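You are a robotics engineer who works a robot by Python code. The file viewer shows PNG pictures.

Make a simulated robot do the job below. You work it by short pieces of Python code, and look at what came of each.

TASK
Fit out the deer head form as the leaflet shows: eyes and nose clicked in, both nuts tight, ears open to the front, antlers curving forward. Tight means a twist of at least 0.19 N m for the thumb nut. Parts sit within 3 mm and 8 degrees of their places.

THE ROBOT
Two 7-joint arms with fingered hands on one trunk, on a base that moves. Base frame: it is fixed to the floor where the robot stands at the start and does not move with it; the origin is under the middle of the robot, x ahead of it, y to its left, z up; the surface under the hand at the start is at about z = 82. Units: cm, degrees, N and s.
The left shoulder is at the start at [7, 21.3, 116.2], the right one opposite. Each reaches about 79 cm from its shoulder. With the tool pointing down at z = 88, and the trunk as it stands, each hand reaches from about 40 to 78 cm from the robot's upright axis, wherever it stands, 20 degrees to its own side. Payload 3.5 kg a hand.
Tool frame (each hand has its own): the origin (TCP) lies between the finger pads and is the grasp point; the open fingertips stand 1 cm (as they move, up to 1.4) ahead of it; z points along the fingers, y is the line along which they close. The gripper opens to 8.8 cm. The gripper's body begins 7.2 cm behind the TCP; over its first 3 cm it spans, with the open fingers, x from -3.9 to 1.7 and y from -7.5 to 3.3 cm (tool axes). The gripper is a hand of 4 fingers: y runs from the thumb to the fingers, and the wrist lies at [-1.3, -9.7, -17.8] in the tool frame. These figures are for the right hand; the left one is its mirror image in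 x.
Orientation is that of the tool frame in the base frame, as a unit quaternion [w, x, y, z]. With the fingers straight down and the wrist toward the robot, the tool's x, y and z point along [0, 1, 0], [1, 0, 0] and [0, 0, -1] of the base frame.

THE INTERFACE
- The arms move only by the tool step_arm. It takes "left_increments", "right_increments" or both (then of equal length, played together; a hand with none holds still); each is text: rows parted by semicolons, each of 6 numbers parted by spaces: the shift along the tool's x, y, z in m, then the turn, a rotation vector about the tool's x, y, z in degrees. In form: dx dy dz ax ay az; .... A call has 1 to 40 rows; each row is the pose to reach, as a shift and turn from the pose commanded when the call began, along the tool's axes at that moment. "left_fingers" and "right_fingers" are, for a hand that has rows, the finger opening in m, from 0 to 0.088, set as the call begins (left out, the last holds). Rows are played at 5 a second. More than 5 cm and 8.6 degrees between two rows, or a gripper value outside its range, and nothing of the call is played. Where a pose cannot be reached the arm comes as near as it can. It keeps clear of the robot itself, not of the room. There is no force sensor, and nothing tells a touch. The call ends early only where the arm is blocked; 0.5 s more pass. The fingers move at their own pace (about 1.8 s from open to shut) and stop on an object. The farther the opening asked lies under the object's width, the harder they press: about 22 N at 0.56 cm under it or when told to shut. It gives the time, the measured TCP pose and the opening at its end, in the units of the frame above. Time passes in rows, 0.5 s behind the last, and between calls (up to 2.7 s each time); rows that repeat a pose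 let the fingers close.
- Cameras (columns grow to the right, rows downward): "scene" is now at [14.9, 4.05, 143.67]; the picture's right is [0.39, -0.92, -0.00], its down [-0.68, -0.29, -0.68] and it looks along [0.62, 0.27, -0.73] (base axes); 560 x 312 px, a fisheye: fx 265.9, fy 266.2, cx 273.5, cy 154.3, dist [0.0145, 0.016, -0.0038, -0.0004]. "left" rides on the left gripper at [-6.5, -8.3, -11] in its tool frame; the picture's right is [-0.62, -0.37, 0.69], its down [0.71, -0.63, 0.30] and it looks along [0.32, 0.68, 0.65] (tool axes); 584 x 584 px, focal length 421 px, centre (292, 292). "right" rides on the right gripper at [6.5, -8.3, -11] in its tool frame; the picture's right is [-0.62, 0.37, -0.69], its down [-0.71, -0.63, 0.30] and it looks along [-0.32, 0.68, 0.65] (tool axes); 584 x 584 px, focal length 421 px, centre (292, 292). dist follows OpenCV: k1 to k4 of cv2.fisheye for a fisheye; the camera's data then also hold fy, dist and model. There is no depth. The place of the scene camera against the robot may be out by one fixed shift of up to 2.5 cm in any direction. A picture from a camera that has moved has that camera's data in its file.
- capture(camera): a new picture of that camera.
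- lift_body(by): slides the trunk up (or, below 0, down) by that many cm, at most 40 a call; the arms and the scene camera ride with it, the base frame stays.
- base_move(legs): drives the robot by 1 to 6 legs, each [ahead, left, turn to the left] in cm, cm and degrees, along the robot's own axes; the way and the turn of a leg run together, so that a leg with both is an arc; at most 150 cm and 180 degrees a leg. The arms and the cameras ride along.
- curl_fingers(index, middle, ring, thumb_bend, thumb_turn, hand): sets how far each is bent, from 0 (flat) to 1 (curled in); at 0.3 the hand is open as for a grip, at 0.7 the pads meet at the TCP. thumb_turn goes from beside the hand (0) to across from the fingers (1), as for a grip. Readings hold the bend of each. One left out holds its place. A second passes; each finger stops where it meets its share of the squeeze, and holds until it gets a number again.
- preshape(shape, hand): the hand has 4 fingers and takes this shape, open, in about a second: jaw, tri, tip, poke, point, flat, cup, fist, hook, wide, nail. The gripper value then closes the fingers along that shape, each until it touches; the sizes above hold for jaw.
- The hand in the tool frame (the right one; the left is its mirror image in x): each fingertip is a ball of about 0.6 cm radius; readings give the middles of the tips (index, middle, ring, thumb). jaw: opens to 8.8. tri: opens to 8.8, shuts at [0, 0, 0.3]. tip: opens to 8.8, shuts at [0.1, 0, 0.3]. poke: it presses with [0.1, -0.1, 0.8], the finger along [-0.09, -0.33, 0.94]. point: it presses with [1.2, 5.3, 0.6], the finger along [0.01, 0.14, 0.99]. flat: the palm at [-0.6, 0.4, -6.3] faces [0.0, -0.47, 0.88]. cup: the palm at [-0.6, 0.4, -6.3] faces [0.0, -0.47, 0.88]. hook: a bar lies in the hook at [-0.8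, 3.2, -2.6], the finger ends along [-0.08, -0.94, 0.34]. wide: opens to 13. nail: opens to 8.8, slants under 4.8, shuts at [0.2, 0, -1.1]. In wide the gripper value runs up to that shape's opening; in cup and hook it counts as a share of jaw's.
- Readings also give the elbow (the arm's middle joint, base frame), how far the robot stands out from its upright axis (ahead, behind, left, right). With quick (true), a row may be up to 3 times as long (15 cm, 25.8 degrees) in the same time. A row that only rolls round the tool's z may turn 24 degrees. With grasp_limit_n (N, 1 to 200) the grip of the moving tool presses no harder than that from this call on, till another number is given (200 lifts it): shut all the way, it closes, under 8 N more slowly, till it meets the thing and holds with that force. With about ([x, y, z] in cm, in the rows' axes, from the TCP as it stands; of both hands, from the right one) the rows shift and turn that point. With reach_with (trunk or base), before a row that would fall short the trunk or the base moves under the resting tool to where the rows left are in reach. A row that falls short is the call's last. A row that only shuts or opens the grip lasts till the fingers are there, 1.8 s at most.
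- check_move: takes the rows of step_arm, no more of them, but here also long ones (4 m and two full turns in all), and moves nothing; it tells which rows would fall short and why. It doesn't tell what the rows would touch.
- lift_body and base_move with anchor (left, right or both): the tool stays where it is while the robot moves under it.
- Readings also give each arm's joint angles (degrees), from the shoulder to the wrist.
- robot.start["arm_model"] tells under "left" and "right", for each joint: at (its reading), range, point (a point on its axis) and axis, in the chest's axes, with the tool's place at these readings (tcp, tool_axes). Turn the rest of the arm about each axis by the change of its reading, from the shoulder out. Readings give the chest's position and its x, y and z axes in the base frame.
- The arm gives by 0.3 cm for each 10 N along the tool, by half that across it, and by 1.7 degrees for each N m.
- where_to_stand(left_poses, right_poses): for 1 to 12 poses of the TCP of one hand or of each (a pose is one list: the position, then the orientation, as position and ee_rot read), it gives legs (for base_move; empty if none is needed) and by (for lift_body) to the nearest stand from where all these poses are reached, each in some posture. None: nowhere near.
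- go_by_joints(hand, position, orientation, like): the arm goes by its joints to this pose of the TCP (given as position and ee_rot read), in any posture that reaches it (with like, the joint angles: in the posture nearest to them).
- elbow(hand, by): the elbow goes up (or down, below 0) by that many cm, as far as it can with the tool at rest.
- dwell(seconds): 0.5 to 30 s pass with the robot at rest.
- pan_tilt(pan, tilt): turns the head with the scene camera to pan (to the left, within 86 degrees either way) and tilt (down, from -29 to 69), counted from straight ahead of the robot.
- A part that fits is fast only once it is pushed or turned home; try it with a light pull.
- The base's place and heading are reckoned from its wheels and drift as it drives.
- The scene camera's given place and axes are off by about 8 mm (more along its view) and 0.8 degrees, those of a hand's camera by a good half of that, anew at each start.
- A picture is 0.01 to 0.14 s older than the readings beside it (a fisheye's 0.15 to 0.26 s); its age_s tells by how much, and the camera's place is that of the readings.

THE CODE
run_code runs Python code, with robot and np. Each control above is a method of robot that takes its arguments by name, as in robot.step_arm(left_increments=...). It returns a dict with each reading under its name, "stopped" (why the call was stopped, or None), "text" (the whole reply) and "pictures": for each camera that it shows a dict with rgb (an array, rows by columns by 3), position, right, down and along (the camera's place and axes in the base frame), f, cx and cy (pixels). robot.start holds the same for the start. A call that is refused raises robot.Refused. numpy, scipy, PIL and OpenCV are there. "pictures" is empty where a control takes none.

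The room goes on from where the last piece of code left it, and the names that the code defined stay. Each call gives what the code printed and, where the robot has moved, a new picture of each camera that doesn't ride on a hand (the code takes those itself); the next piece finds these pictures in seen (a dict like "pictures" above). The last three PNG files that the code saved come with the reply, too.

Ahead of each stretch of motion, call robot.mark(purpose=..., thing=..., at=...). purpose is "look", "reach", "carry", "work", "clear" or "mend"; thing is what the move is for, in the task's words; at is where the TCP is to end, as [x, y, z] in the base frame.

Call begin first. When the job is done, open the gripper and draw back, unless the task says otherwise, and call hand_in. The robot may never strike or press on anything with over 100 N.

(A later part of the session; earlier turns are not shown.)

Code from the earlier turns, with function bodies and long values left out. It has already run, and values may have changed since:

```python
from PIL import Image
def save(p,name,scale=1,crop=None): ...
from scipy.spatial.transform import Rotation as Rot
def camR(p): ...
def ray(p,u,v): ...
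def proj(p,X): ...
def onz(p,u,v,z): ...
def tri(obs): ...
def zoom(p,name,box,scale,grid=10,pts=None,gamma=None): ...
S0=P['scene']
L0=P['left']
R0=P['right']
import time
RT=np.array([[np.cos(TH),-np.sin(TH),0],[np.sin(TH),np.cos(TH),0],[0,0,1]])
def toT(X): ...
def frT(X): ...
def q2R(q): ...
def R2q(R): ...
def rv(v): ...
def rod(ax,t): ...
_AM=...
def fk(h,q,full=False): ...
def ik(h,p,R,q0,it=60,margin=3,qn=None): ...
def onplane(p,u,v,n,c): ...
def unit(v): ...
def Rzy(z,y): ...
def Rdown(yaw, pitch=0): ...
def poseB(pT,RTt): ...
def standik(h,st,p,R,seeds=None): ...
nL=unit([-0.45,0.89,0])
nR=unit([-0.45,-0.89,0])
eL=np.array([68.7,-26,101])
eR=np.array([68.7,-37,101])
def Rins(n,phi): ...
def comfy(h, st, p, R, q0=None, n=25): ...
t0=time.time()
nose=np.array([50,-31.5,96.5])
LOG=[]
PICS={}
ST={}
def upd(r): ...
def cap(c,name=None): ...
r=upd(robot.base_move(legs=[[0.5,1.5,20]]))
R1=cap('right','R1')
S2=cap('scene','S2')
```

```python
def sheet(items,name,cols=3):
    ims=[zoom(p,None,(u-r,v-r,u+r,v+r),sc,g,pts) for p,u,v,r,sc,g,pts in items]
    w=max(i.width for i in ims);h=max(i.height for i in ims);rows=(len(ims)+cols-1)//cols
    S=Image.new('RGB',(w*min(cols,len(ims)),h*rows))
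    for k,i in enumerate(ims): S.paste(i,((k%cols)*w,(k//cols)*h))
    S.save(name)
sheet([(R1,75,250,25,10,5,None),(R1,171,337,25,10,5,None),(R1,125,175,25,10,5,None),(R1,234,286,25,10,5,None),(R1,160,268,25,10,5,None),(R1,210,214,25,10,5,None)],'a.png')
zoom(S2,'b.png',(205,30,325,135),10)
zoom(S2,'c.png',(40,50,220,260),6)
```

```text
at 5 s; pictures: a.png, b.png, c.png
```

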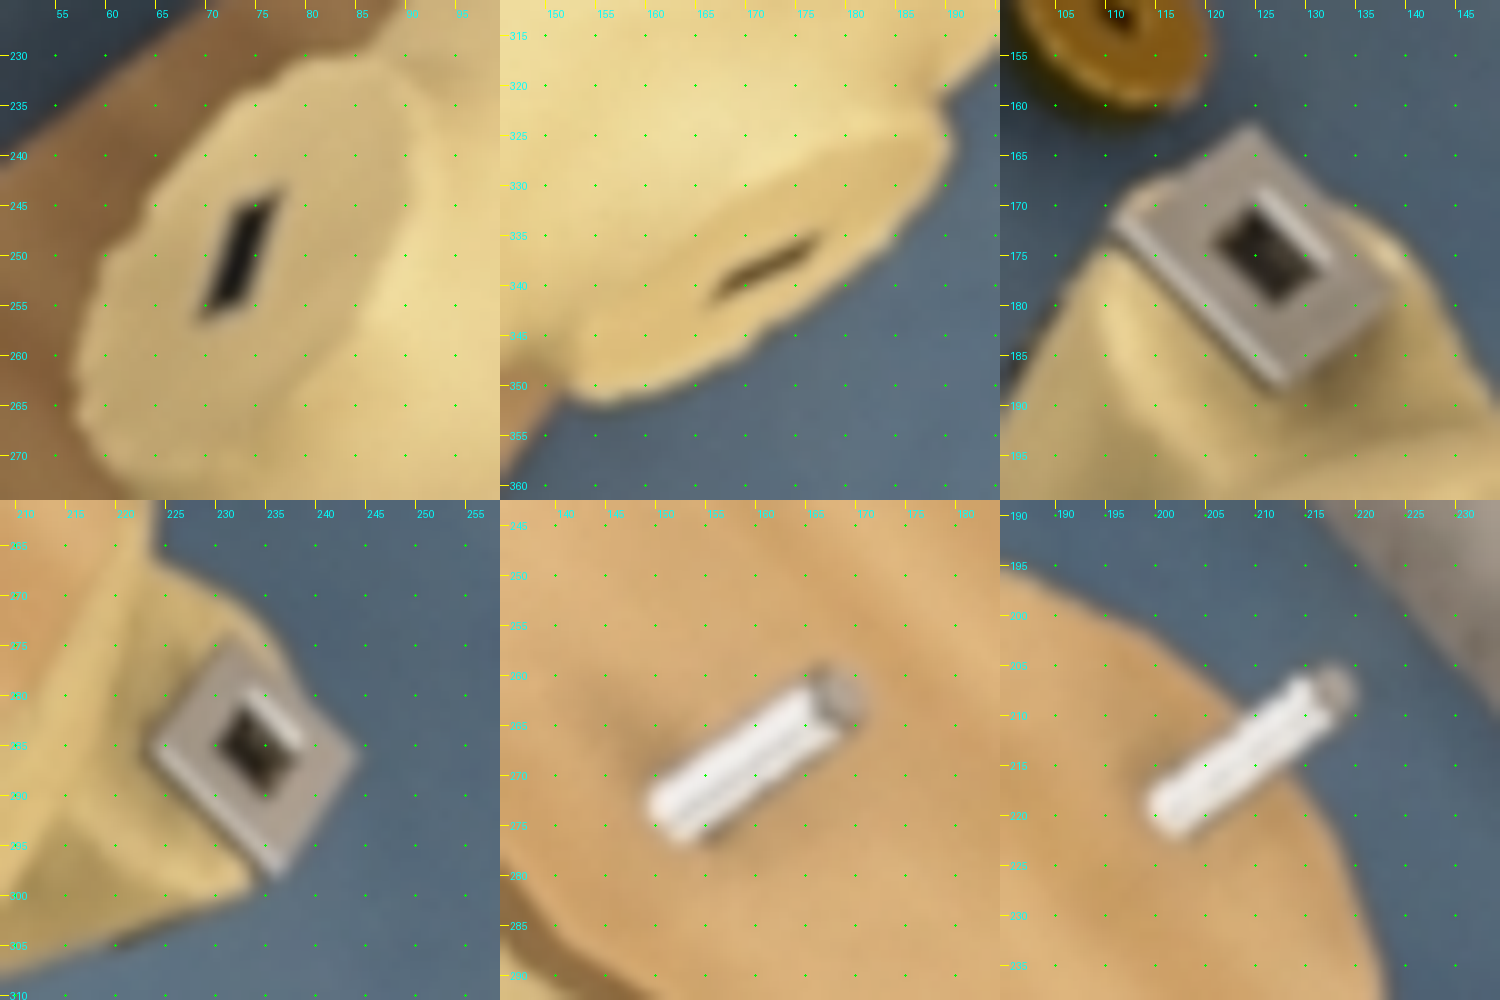

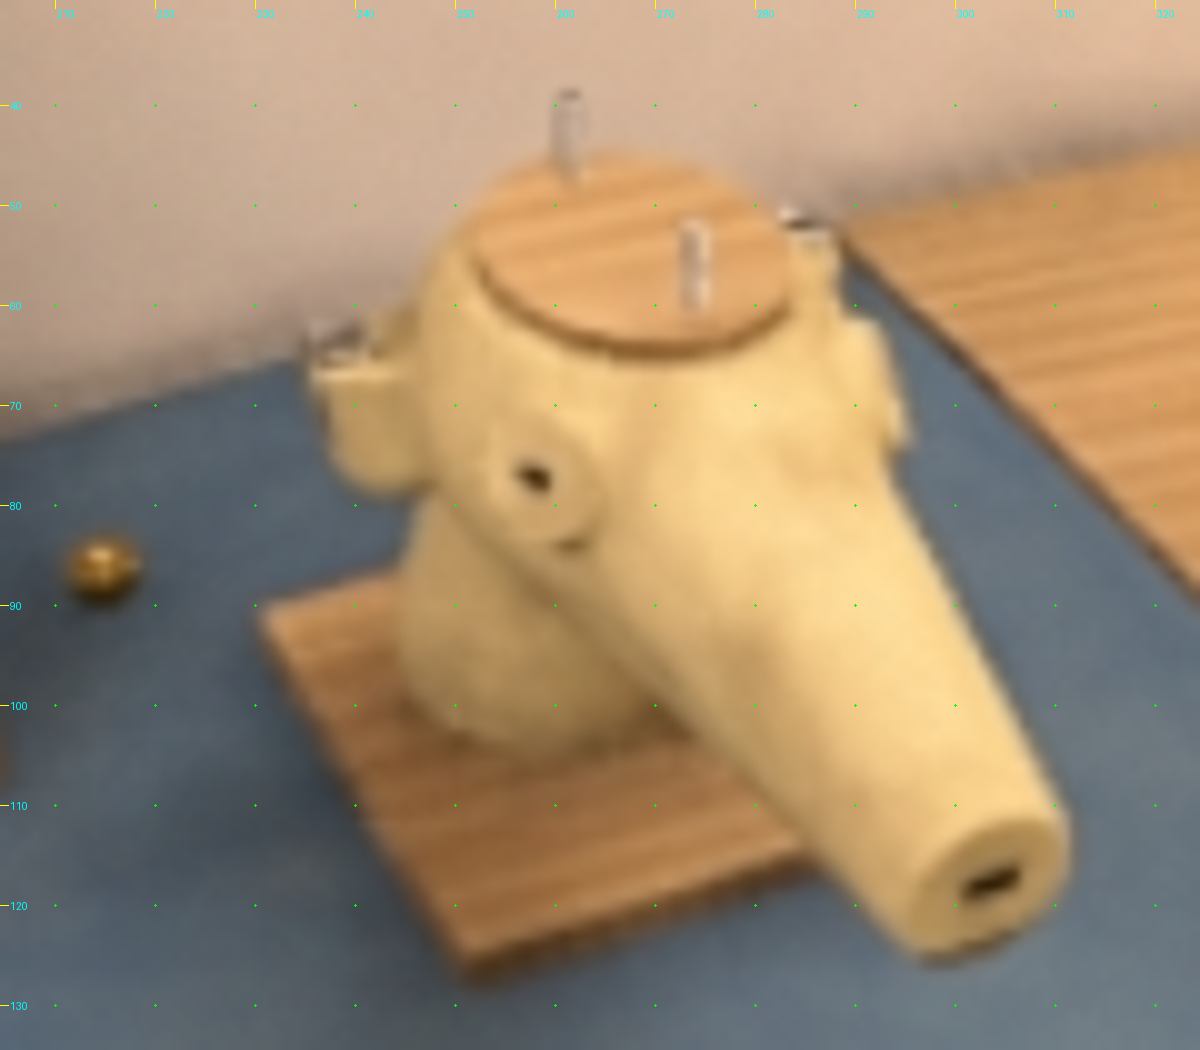

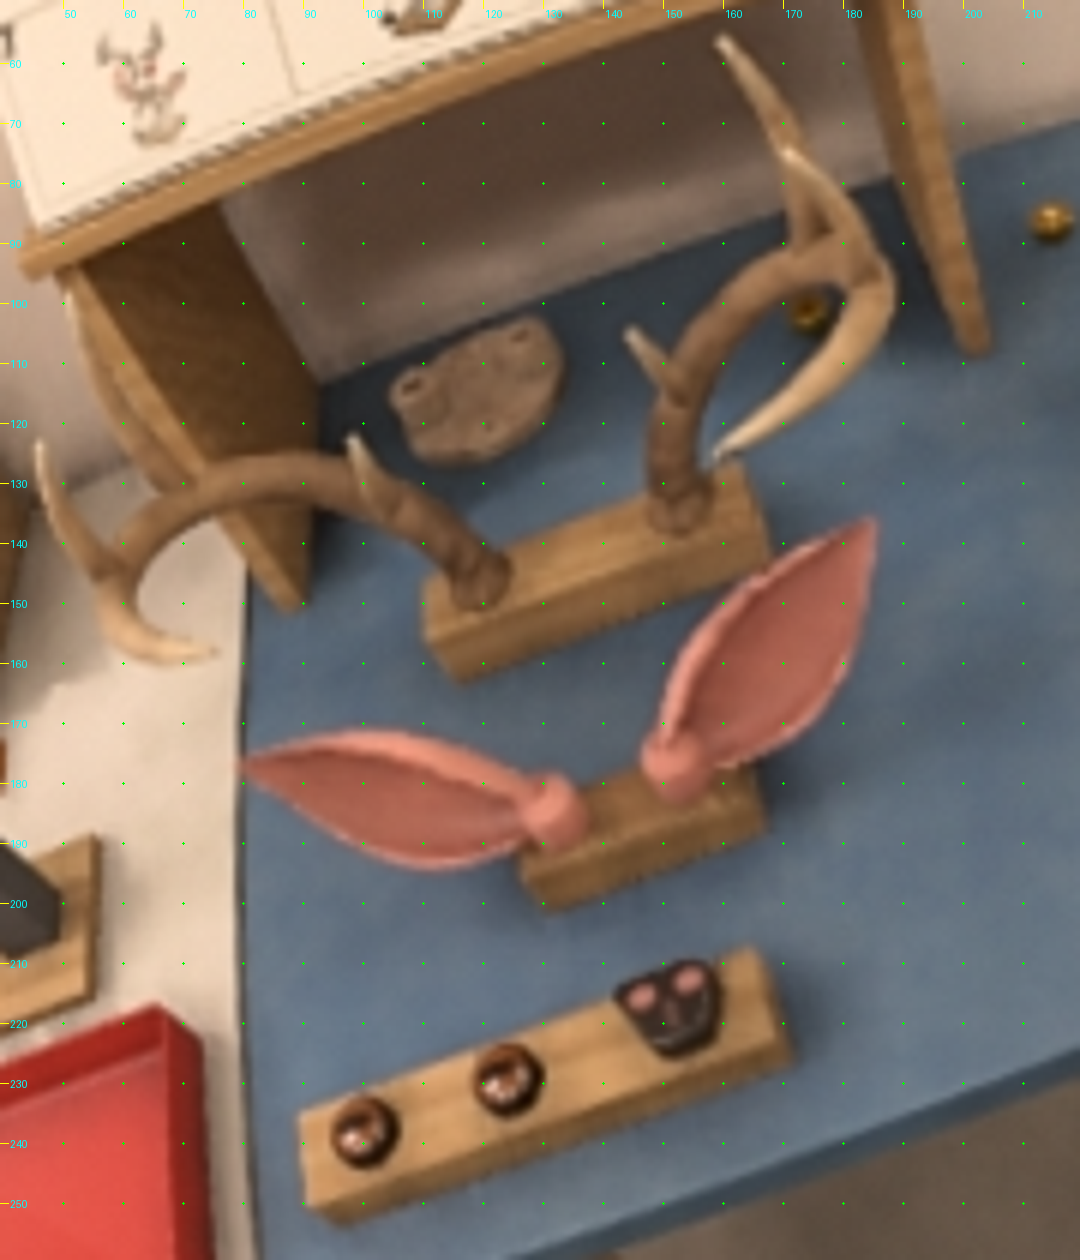

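```python
def base_now():
    c=np.array(ST['chest position']);ax=np.array(ST['chest axes']);return c,np.degrees(np.arctan2(ax[0][1],ax[0][0]))
def leg_to(aT,bT,hdT):
    # straight-line leg in the robot's own axes (arc corrected)
    c,hd=base_now(); tgt=frT([aT,bT,0])[:2]; dh=hdT+21.5-hd
    d=rv([0,0,-hd])[:2,:2]@(tgt-c[:2]); t=np.radians(dh)
    if abs(t)>1e-3:
        V=np.array([[np.sin(t),-(1-np.cos(t))],[1-np.cos(t),np.sin(t)]])/t; d=np.linalg.solve(V,d)
    return [float(d[0]),float(d[1]),float(dh)]
l=leg_to(2,2.5,19);print(l)
r=upd(robot.base_move(legs=[l]))
R2=cap('right','R2');S3=cap('scene','S3')
l=leg_to(3,4,43);print(l)
r=upd(robot.base_move(legs=[l]))
print(r['text'])
R3=cap('right','R3');S4=cap('scene','S4')
zoom(R2,'a.png',(0,0,584,584),2,20)
zoom(R3,'b.png',(0,0,584,584),2,20)
zoom(S4,'c.png',(0,0,560,312),3,20)
```

```text
[1.0295431049413775, 0.7854334282677543, 20.849259115991114]
[1.6896580794824898, 0.9965403776094325, 24.538178081508036]
time: 8.5
left_position: [-19.9, 54.01, 120.24]
left_ee_rot: [0.0, 0.221, 0.975, 0.0]
left_opening: 8.74
left_shape: jaw
left_bend: [0.3, 0.3, 0.3, 0.3, 0.97]
left_fingertips: [[-0.46, 4.91, 0.17], [0.79, 5.02, 0.28], [2.34, 4.97, 0.04], [-0.04, -4.99, 0.09]]
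left_joint angles: [168.2, -10.3, -74.2, 115.5, -64.5, -33.0, -17.0]
left_elbow: [-10.02, 25.29, 145.01]
right_position: [58.28, 43.97, 120.62]
right_ee_rot: [0.0, 0.222, 0.975, -0.001]
right_opening: 8.78
right_shape: jaw
right_bend: [0.3, 0.3, 0.3, 0.3, 0.97]
right_fingertips: [[0.51, 4.91, 0.22], [-0.92, 5.04, 0.27], [-2.29, 5.07, 0.02], [-0.07, -4.99, 0.09]]
right_joint angles: [155.1, 12.7, -13.5, 73.3, -8.4, -43.9, -11.6]
right_elbow: [36.11, 12.0, 140.54]
trunk travel left (down, up): [-72.5, 11.5]
robot x, y, heading: [1.21, 5.01, 64.6]
stands out: [66.3, 26.5, 45.6, 40.4]
chest position: [1.1, 5.1, 116.08]
chest axes: [[0.4301, 0.9028, -0.0021], [-0.9028, 0.4301, 0.0007], [0.0015, 0.0016, 1.0]]
head pan, tilt: [-25.0, 51.9]
at 8 s; pictures: scene, a.png, b.png, c.png
```

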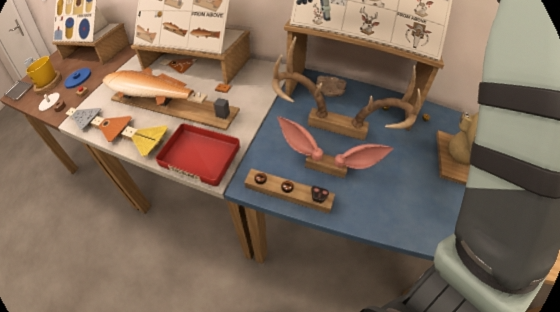

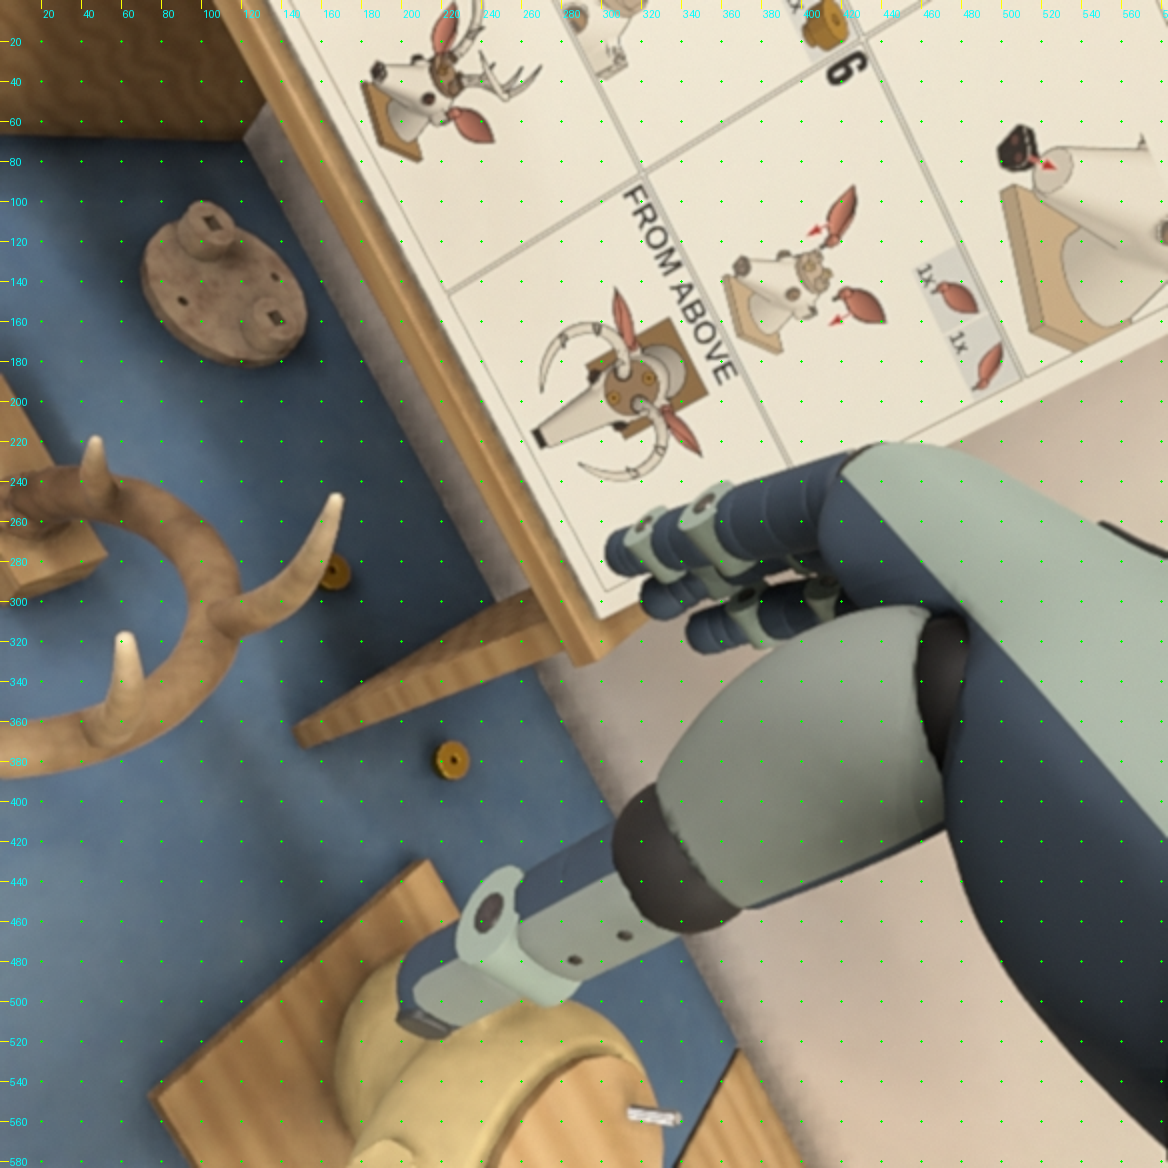

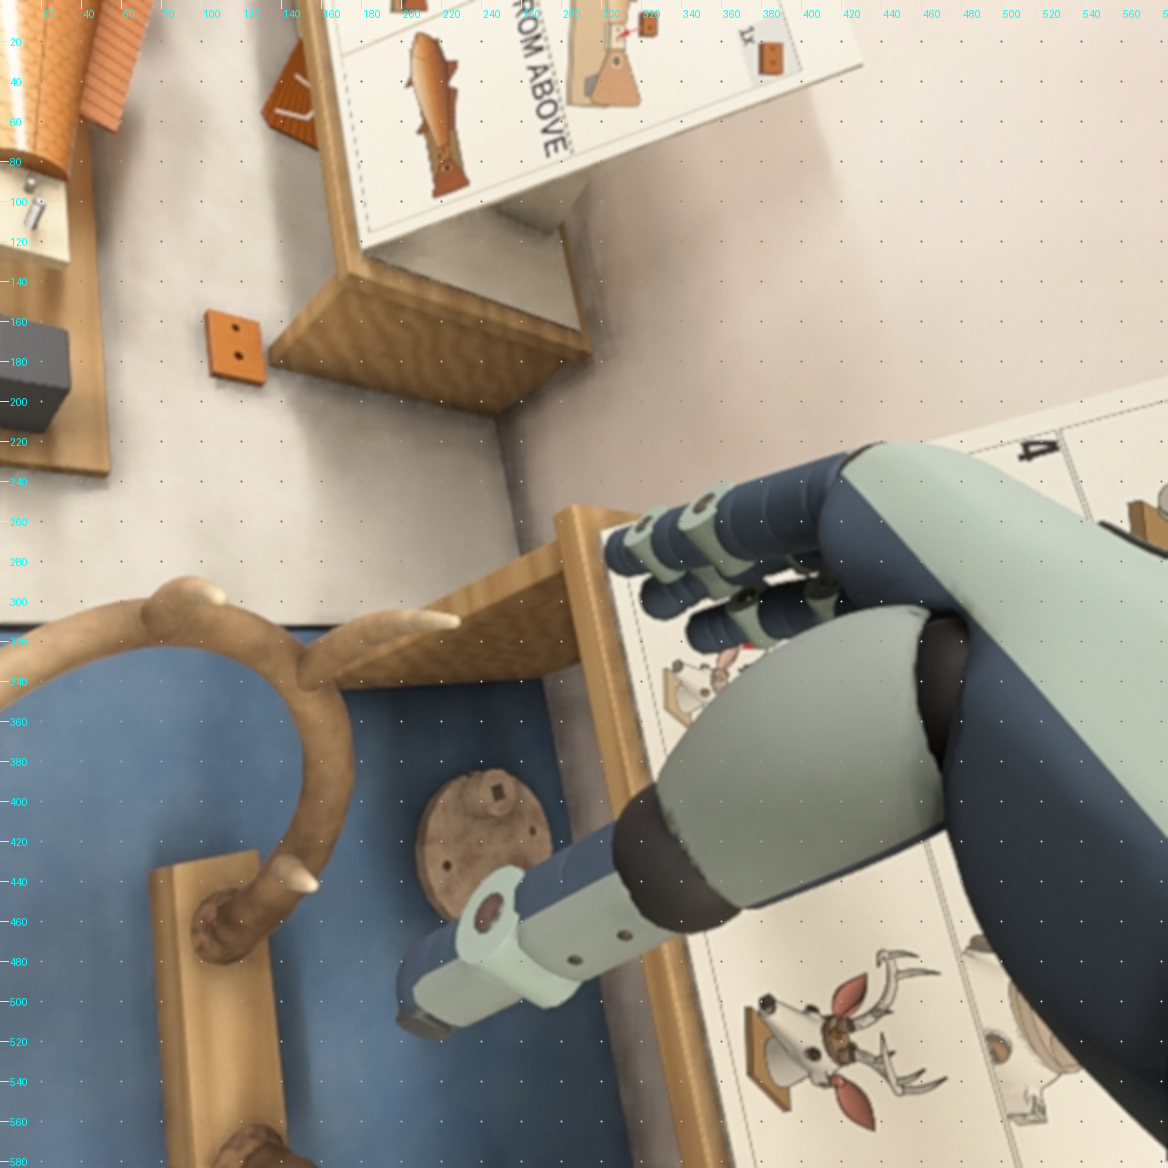

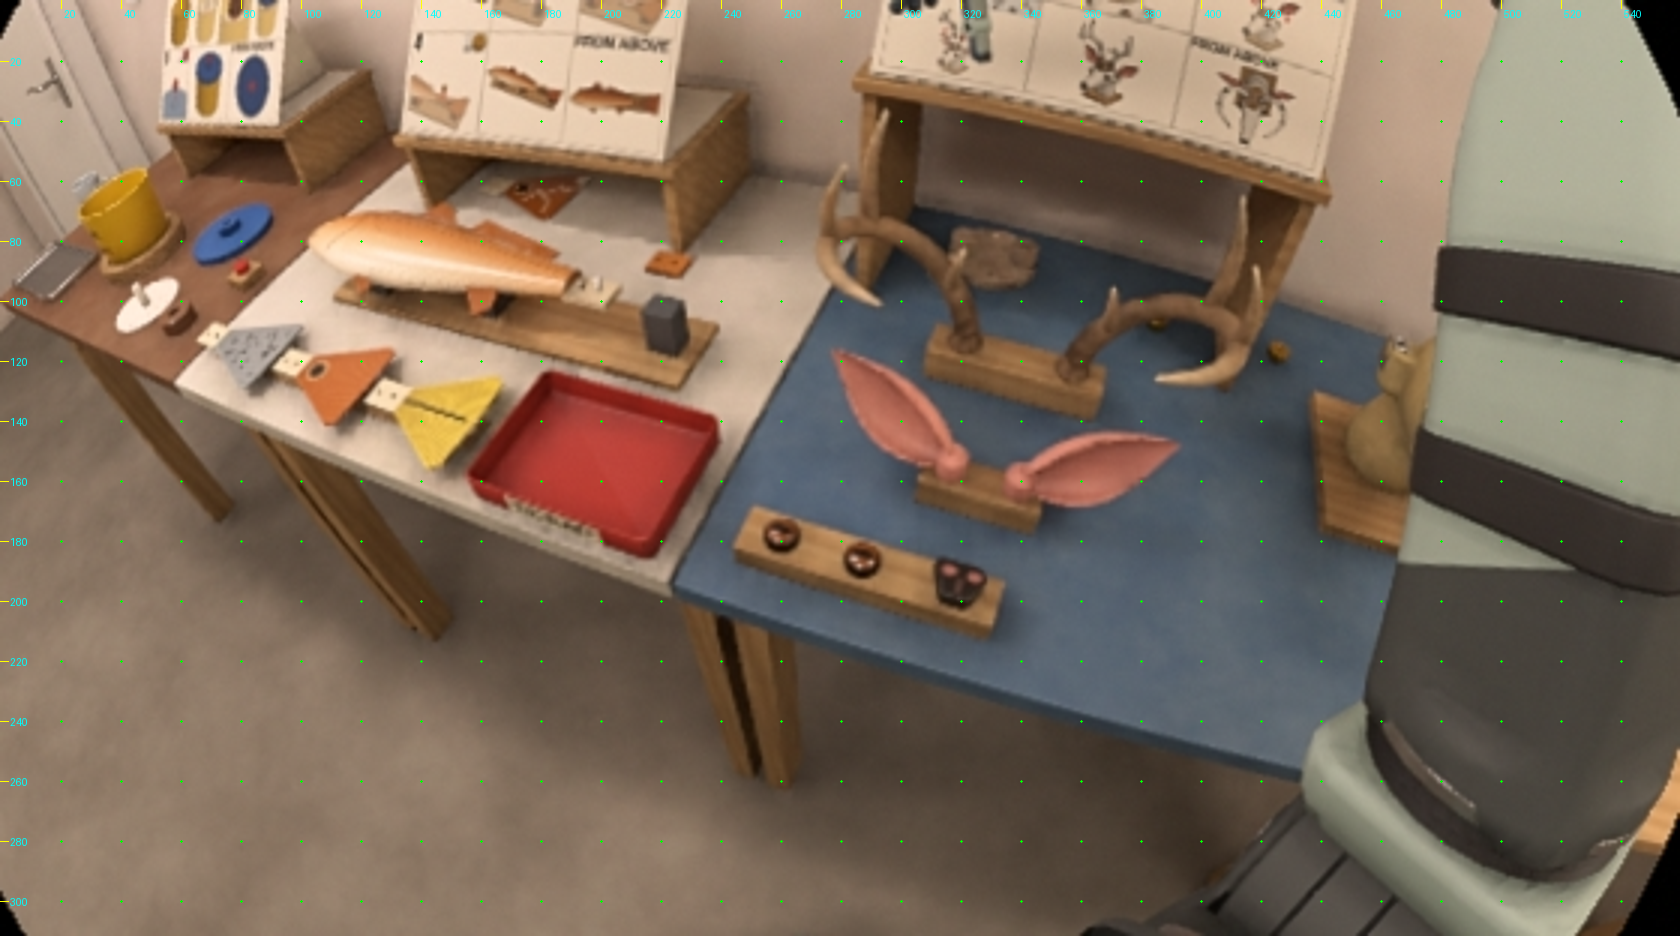

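```python
from scipy.spatial.transform import Slerp
from scipy.ndimage import gaussian_filter1d
def meas(h,st=None):
    st=st or ST
    return toT(st[h+'_position']), RT.T@q2R(st[h+'_ee_rot'])
CMD={}
def sync(h=None):
    for k in ([h] if h else ['left','right']): CMD[k]=meas(k)
sync()
def ang(Ra,Rb): return np.degrees(np.linalg.norm(Rot.from_matrix(Ra.T@Rb).as_rotvec()))
def path(start,wps,v=3.5,w=7,smooth=0.6,ease=True,n=None):
    ps=[start[0]]+[np.array(x[0],float) for x in wps];Rs=[start[1]]+[x[1] for x in wps]
    T=[0]
    for i in range(1,len(ps)): T.append(T[-1]+max(np.linalg.norm(ps[i]-ps[i-1])/v,ang(Rs[i-1],Rs[i])/w,1e-3))
    tt=np.linspace(0,T[-1],max(int(T[-1]*20),20)+1)
    Pp=np.array([np.interp(tt,T,[p[k] for p in ps]) for k in range(3)]).T
    Q=Slerp(T,Rot.from_matrix(Rs))(tt).as_quat()
    for i in range(1,len(Q)):
        if Q[i]@Q[i-1]<0: Q[i]*=-1
    if smooth and len(wps)>1:
        sg=smooth/(tt[1]-tt[0]);m=min(int(4*sg)+1,len(tt)-1)
        f=lambda A: gaussian_filter1d(np.r_[2*A[0]-A[m:0:-1],A,2*A[-1]-A[-2:-m-2:-1]],sg,axis=0,mode='nearest')[m:-m]
        P2,Q2=f(Pp),f(Q);P2[-1]=Pp[-1];Q2[-1]=Q[-1];Pp,Q=P2,Q2
    N=n or int(np.ceil(T[-1]+(1.5 if ease and T[-1]>1.5 else 0)))
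    N=max(N,1)
    sp=np.ones(N)
    if ease and N>=4: sp[0]=.45;sp[-1]=.3;sp[-2]=.75
    s=np.cumsum(sp)/sp.sum()*T[-1]
    out=[]
    for x in s:
        out.append((np.array([np.interp(x,tt,Pp[:,k]) for k in range(3)]),Rot.from_quat([np.interp(x,tt,Q[:,k]) for k in range(4)]).as_matrix()))
    return out
def rows(start,poses):
    p0,R0_=start
    return '; '.join(' '.join(f'{x:.5f}' for x in np.r_[R0_.T@(p-p0)/100,np.degrees(Rot.from_matrix(R0_.T@R).as_rotvec())]) for p,R in poses)
def check(h,wps,**k):
    ps=path(CMD[h],wps,**k)
    if len(ps)>40: ps=[ps[int(round(i))] for i in np.linspace(0,len(ps)-1,40)]
    r=robot.check_move(**{h+'_increments':rows(CMD[h],ps)}); print(len(ps),'rows:',r['text']); return r
def show(h):
    p,R=meas(h);c,Rc=CMD[h]
    print(h,'at',p,'err',p-c,'rot err',np.degrees(Rot.from_matrix(R@Rc.T).as_rotvec()),'open',ST[h+'_opening'],'q',ST[h+'_joint angles'])
def play(pl,fingers={},**kw):
    # pl: {hand: list of poses}
    N=max(len(x) for x in pl.values()); pl={h:list(x)+[x[-1]]*(N-len(x)) for h,x in pl.items()}
    nch=int(np.ceil(N/40)); step=int(np.ceil(N/nch))
    for i in range(0,N,step):
        a=dict(kw)
        for h,x in pl.items():
            a[h+'_increments']=rows(CMD[h],x[i:i+step])
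            if fingers.get(h) is not None and i==0: a[h+'_fingers']=float(fingers[h])/100
        r=upd(robot.step_arm(**a))
        for h,x in pl.items(): CMD[h]=x[i:i+step][-1]
        if r.get('stopped'):
            print(r['text'][:600])
            for h in pl: show(h); sync(h)
            return r
    for h in pl: show(h)
    return r
def move(h,wps,fingers=None,limit=None,hold=0,**k):
    ps=path(CMD[h],wps,**k); ps+= [ps[-1]]*hold
    return play({h:ps},{h:fingers},**({'grasp_limit_n':limit} if limit else {}))
def mark(purpose,thing,pT): robot.mark(purpose=purpose,thing=thing,at=[round(float(x),1) for x in frT(pT)])
print(CMD['right'])
check('right',[([54,19.5,119],Rdown(10)),([49,19.4,108],Rdown(-20)),([49,19.4,97],Rdown(-50)),([49,19.4,87],Rdown(-50))])
im=zoom(R2,None,(250,0,584,250),4,0).rotate(62,expand=True,resample=Image.BICUBIC); im.save('a.png')
sheet([(R2,412,20,20,12,5,None),(R2,226,380,20,12,5,None),(R1,110,152,20,12,5,None),(R1,20,53,20,12,5,None),(R2,112,142,48,5,10,None),(R3,242,420,48,5,10,None)],'b.png')
```

```text
(array([ 70.34,  19.55, 120.62]), array([[-0.68,  0.73, -0.  ],
       [ 0.73,  0.68, -0.  ],
       [-0.  , -0.  , -1.  ]]))
18 rows: every row is in reach
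right fingertips at the last pose, as now bent (base frame): [[42.9, 34.0, 86.9], [42.3, 32.7, 86.8], [41.6, 31.5, 87.1], [33.9, 38.3, 87.0]]
at 8 s; pictures: scene, a.png, b.png
```

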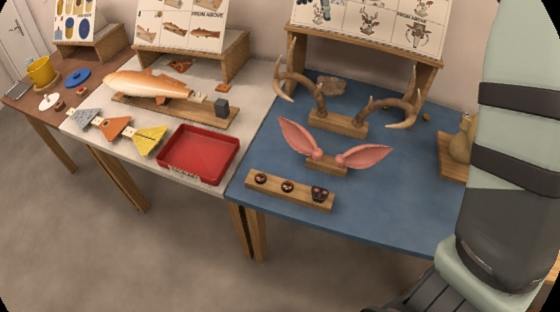

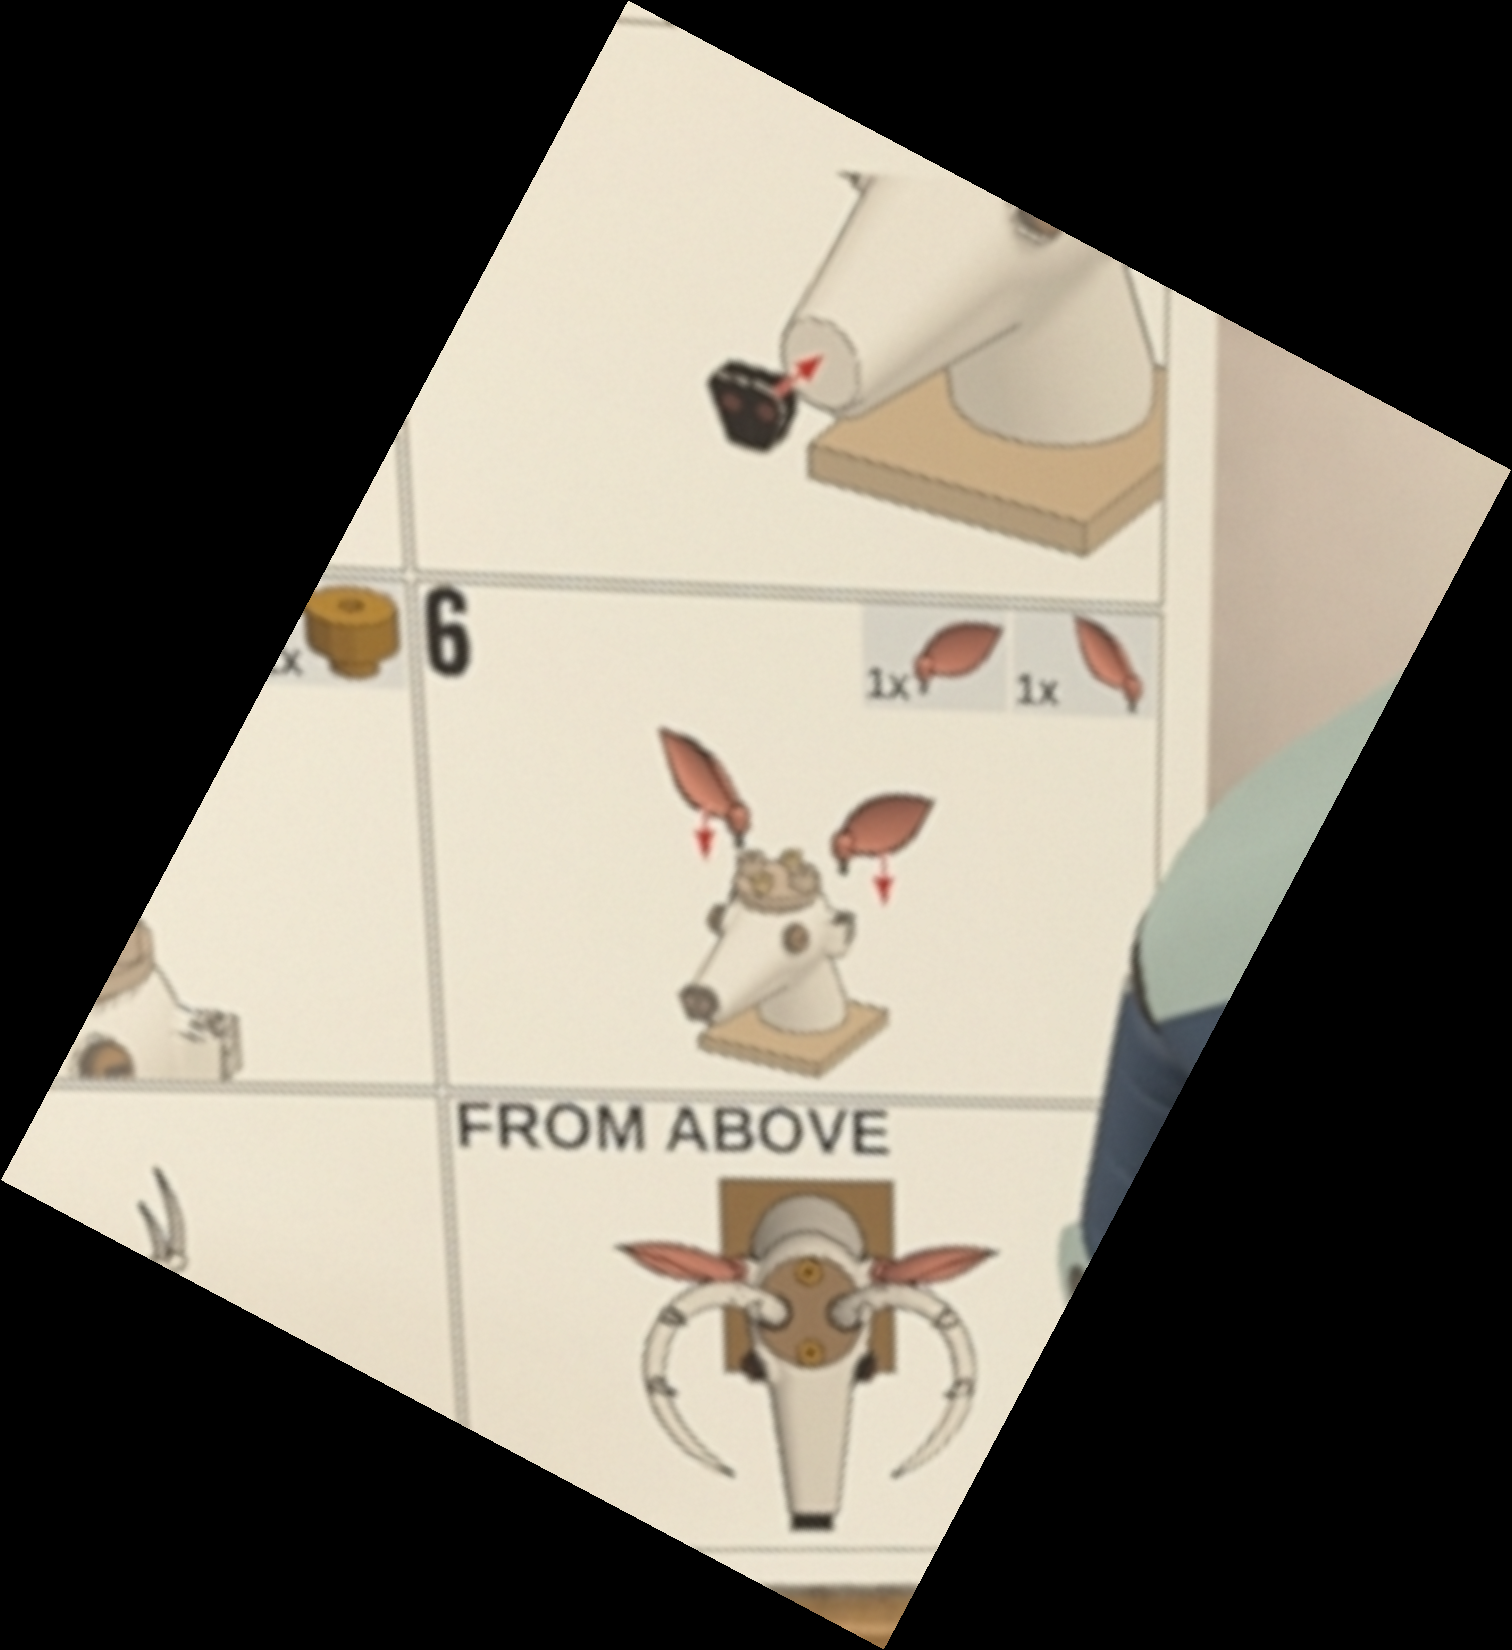

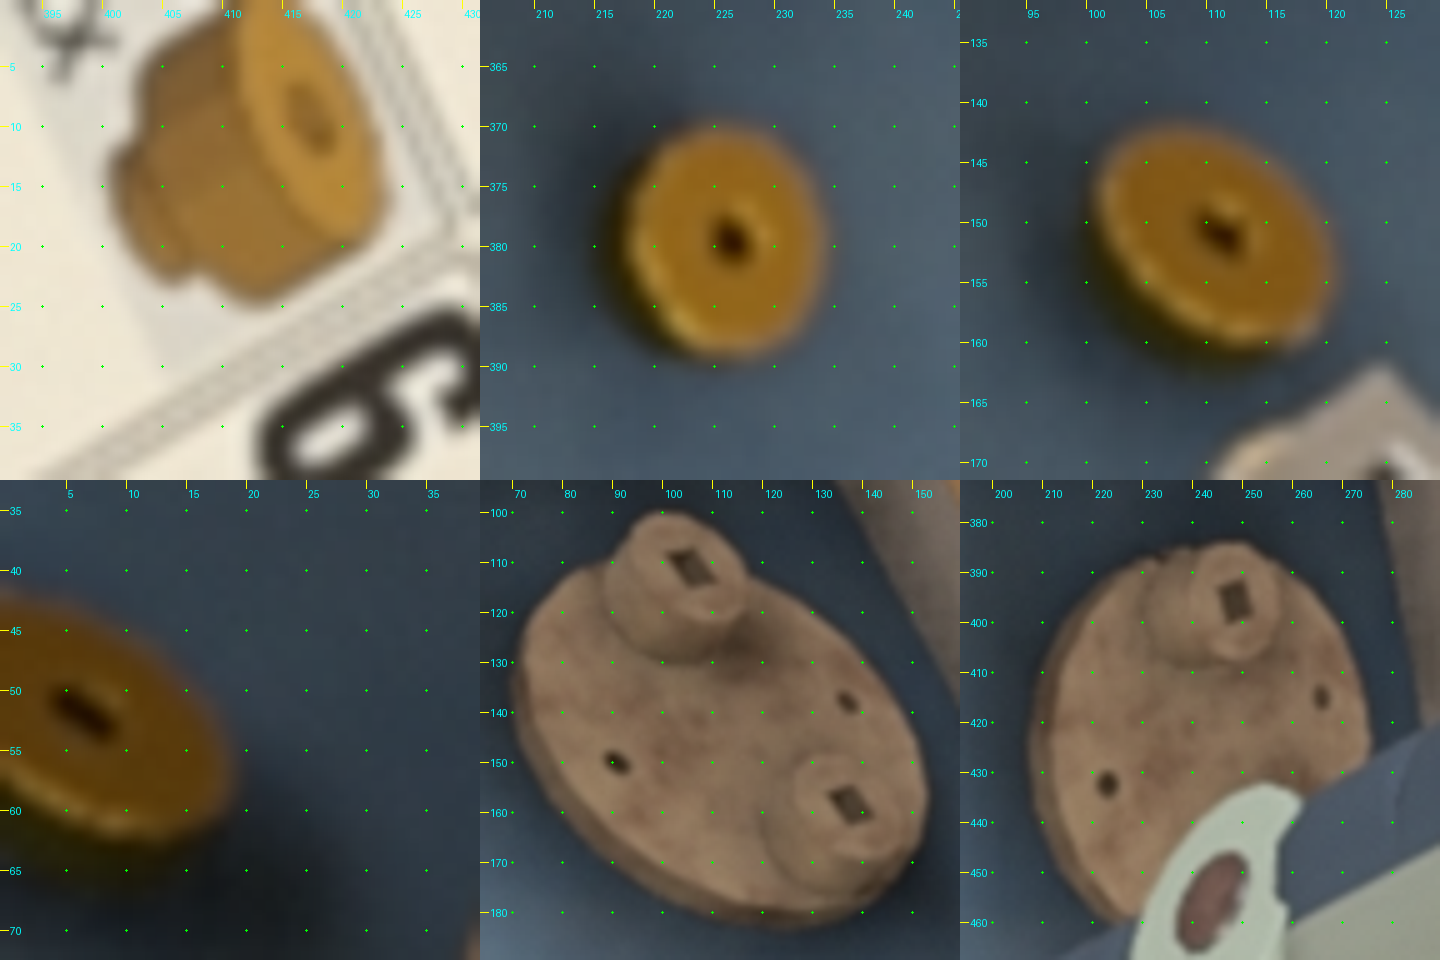

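```python
mark('reach','eye',[49,19.4,87])
upd(robot.preshape(shape='tri',hand='right'))
print(ST['right_fingertips'],ST['right_bend'])
move('right',[([55,19.5,119],Rdown(12)),([48,19.4,109],Rdown(-18))],fingers=5.5)
print(ST['right_fingertips'],ST['right_bend'])
R4=cap('right','R4');S5=cap('scene','S5')
zoom(R4,'a.png',(0,0,584,584),2,20)
zoom(S5,'b.png',(0,0,560,312),3,0)
```

```text
[[0.75, 4.89, 0.22], [-0.72, 4.96, 0.27], [-2.1, -0.6, -4.31], [-0.07, -4.99, 0.09]] [0.31, 0.3, 0.93, 0.3, 0.97]
right at [ 47.8   19.42 109.16] err [-0.2   0.02  0.16] rot err [0.21 0.1  0.06] open 5.65 q [156.8, 8.0, 42.5, 118.6, 71.6, -27.5, 52.0]
[[0.74, 3.35, 0.44], [-0.72, 3.29, 0.36], [-2.16, -0.59, -4.59], [-0.07, -3.23, 0.29]] [0.45, 0.45, 0.95, 0.45, 0.99]
at 14 s; pictures: scene, a.png, b.png
```

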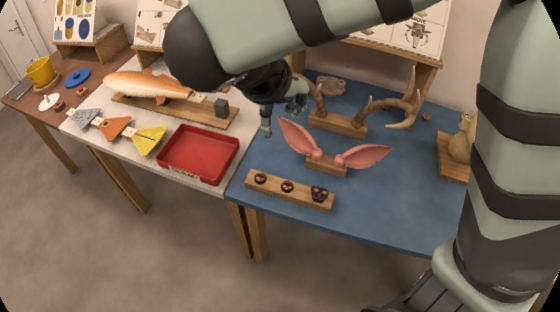

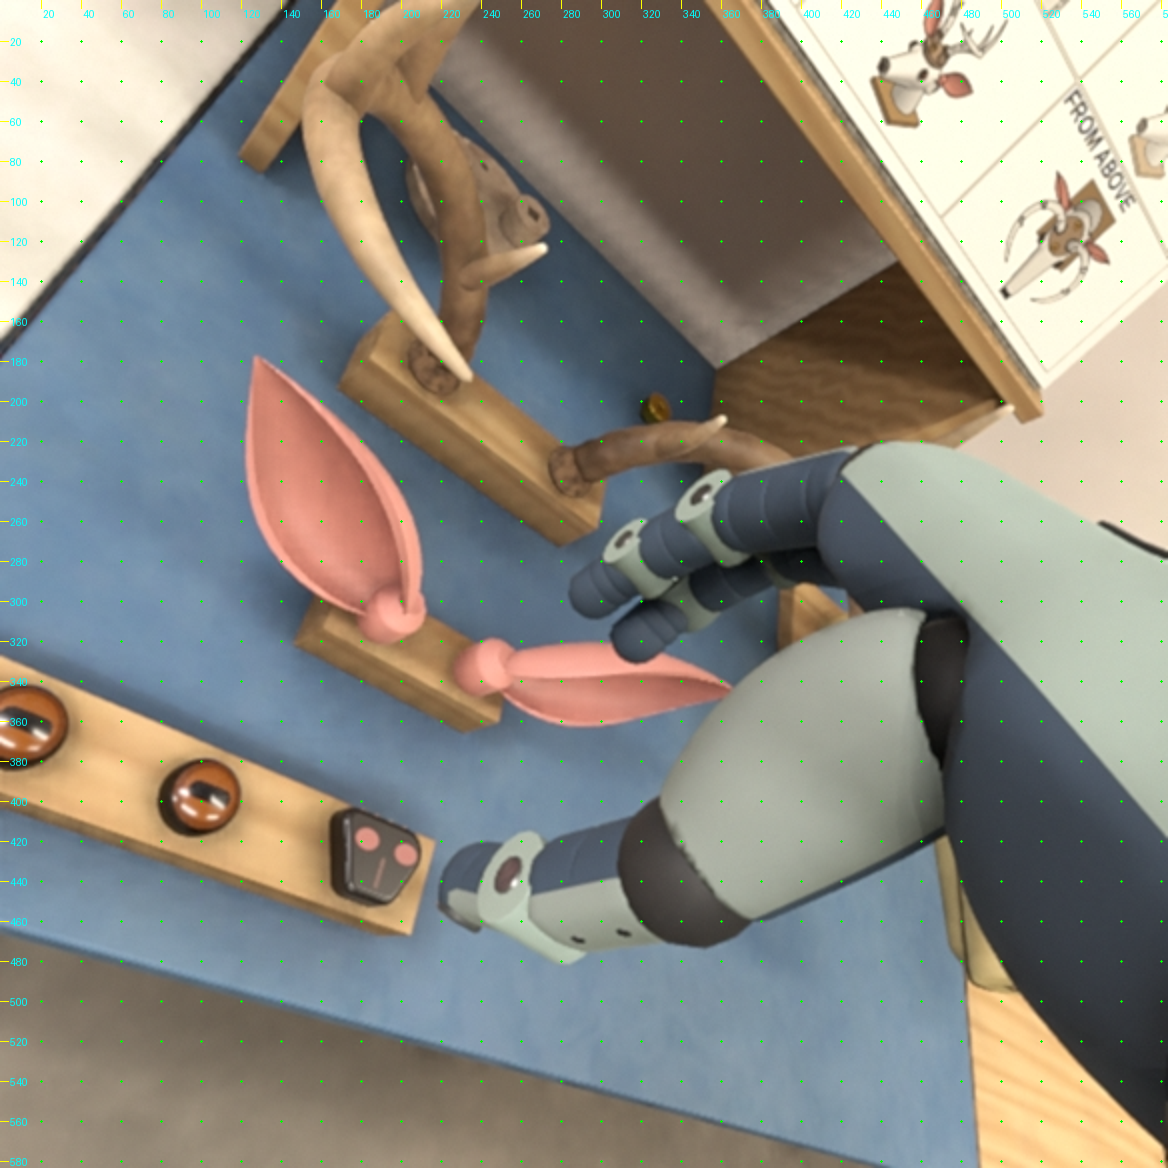

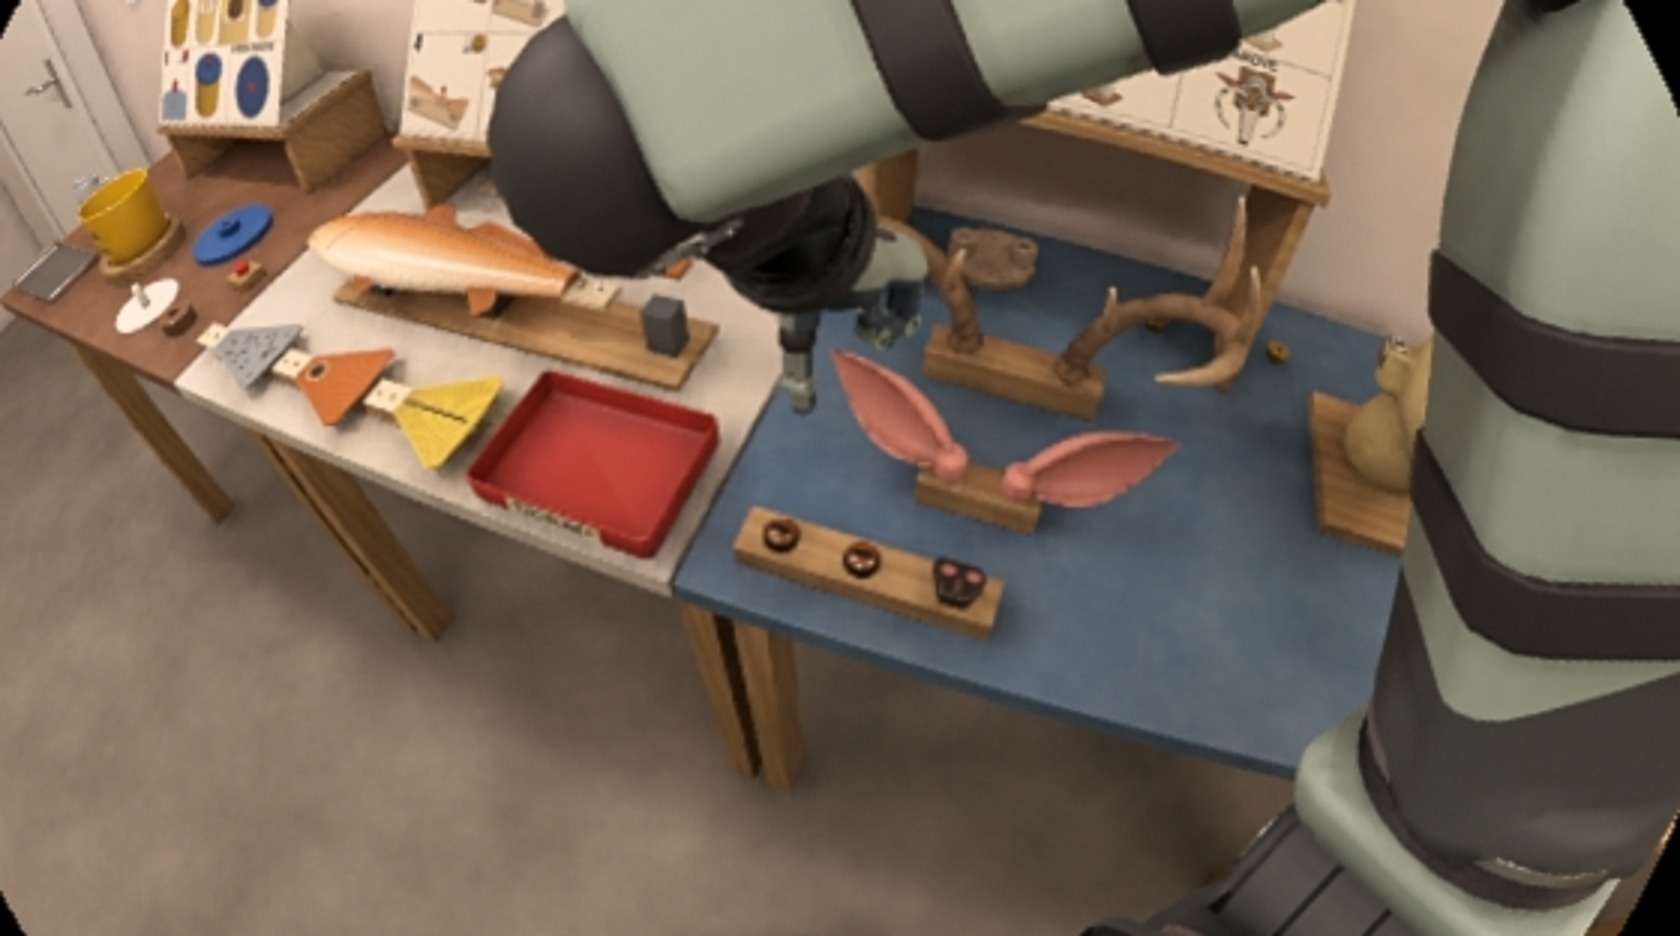

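```python
move('right',[([49,19.4,98],Rdown(-45))],fingers=4.8)
R5=cap('right','R5')
move('right',[([49,19.4,91],Rdown(-50))])
R6=cap('right','R6');S6=cap('scene','S6')
print(ST['right_fingertips'])
zoom(R5,'a.png',(0,0,584,584),2,20)
zoom(R6,'b.png',(0,0,584,584),2,20)
```

```text
right at [48.89 19.36 98.11] err [-0.11 -0.04  0.11] rot err [-0.34 -0.07  0.24] open 4.78 q [137.2, -0.9, 35.2, 109.7, 69.5, -30.4, 79.1]
right at [48.74 19.33 91.02] err [-0.26 -0.07  0.02] rot err [-0.24  0.08  0.35] open 4.77 q [125.5, -2.7, 32.6, 105.6, 67.0, -25.9, 87.6]
[[0.67, 3.0, 0.35], [-0.67, 2.92, 0.22], [-2.16, -0.59, -4.59], [0.04, -3.13, 0.2]]
at 17 s; pictures: scene, a.png, b.png
```

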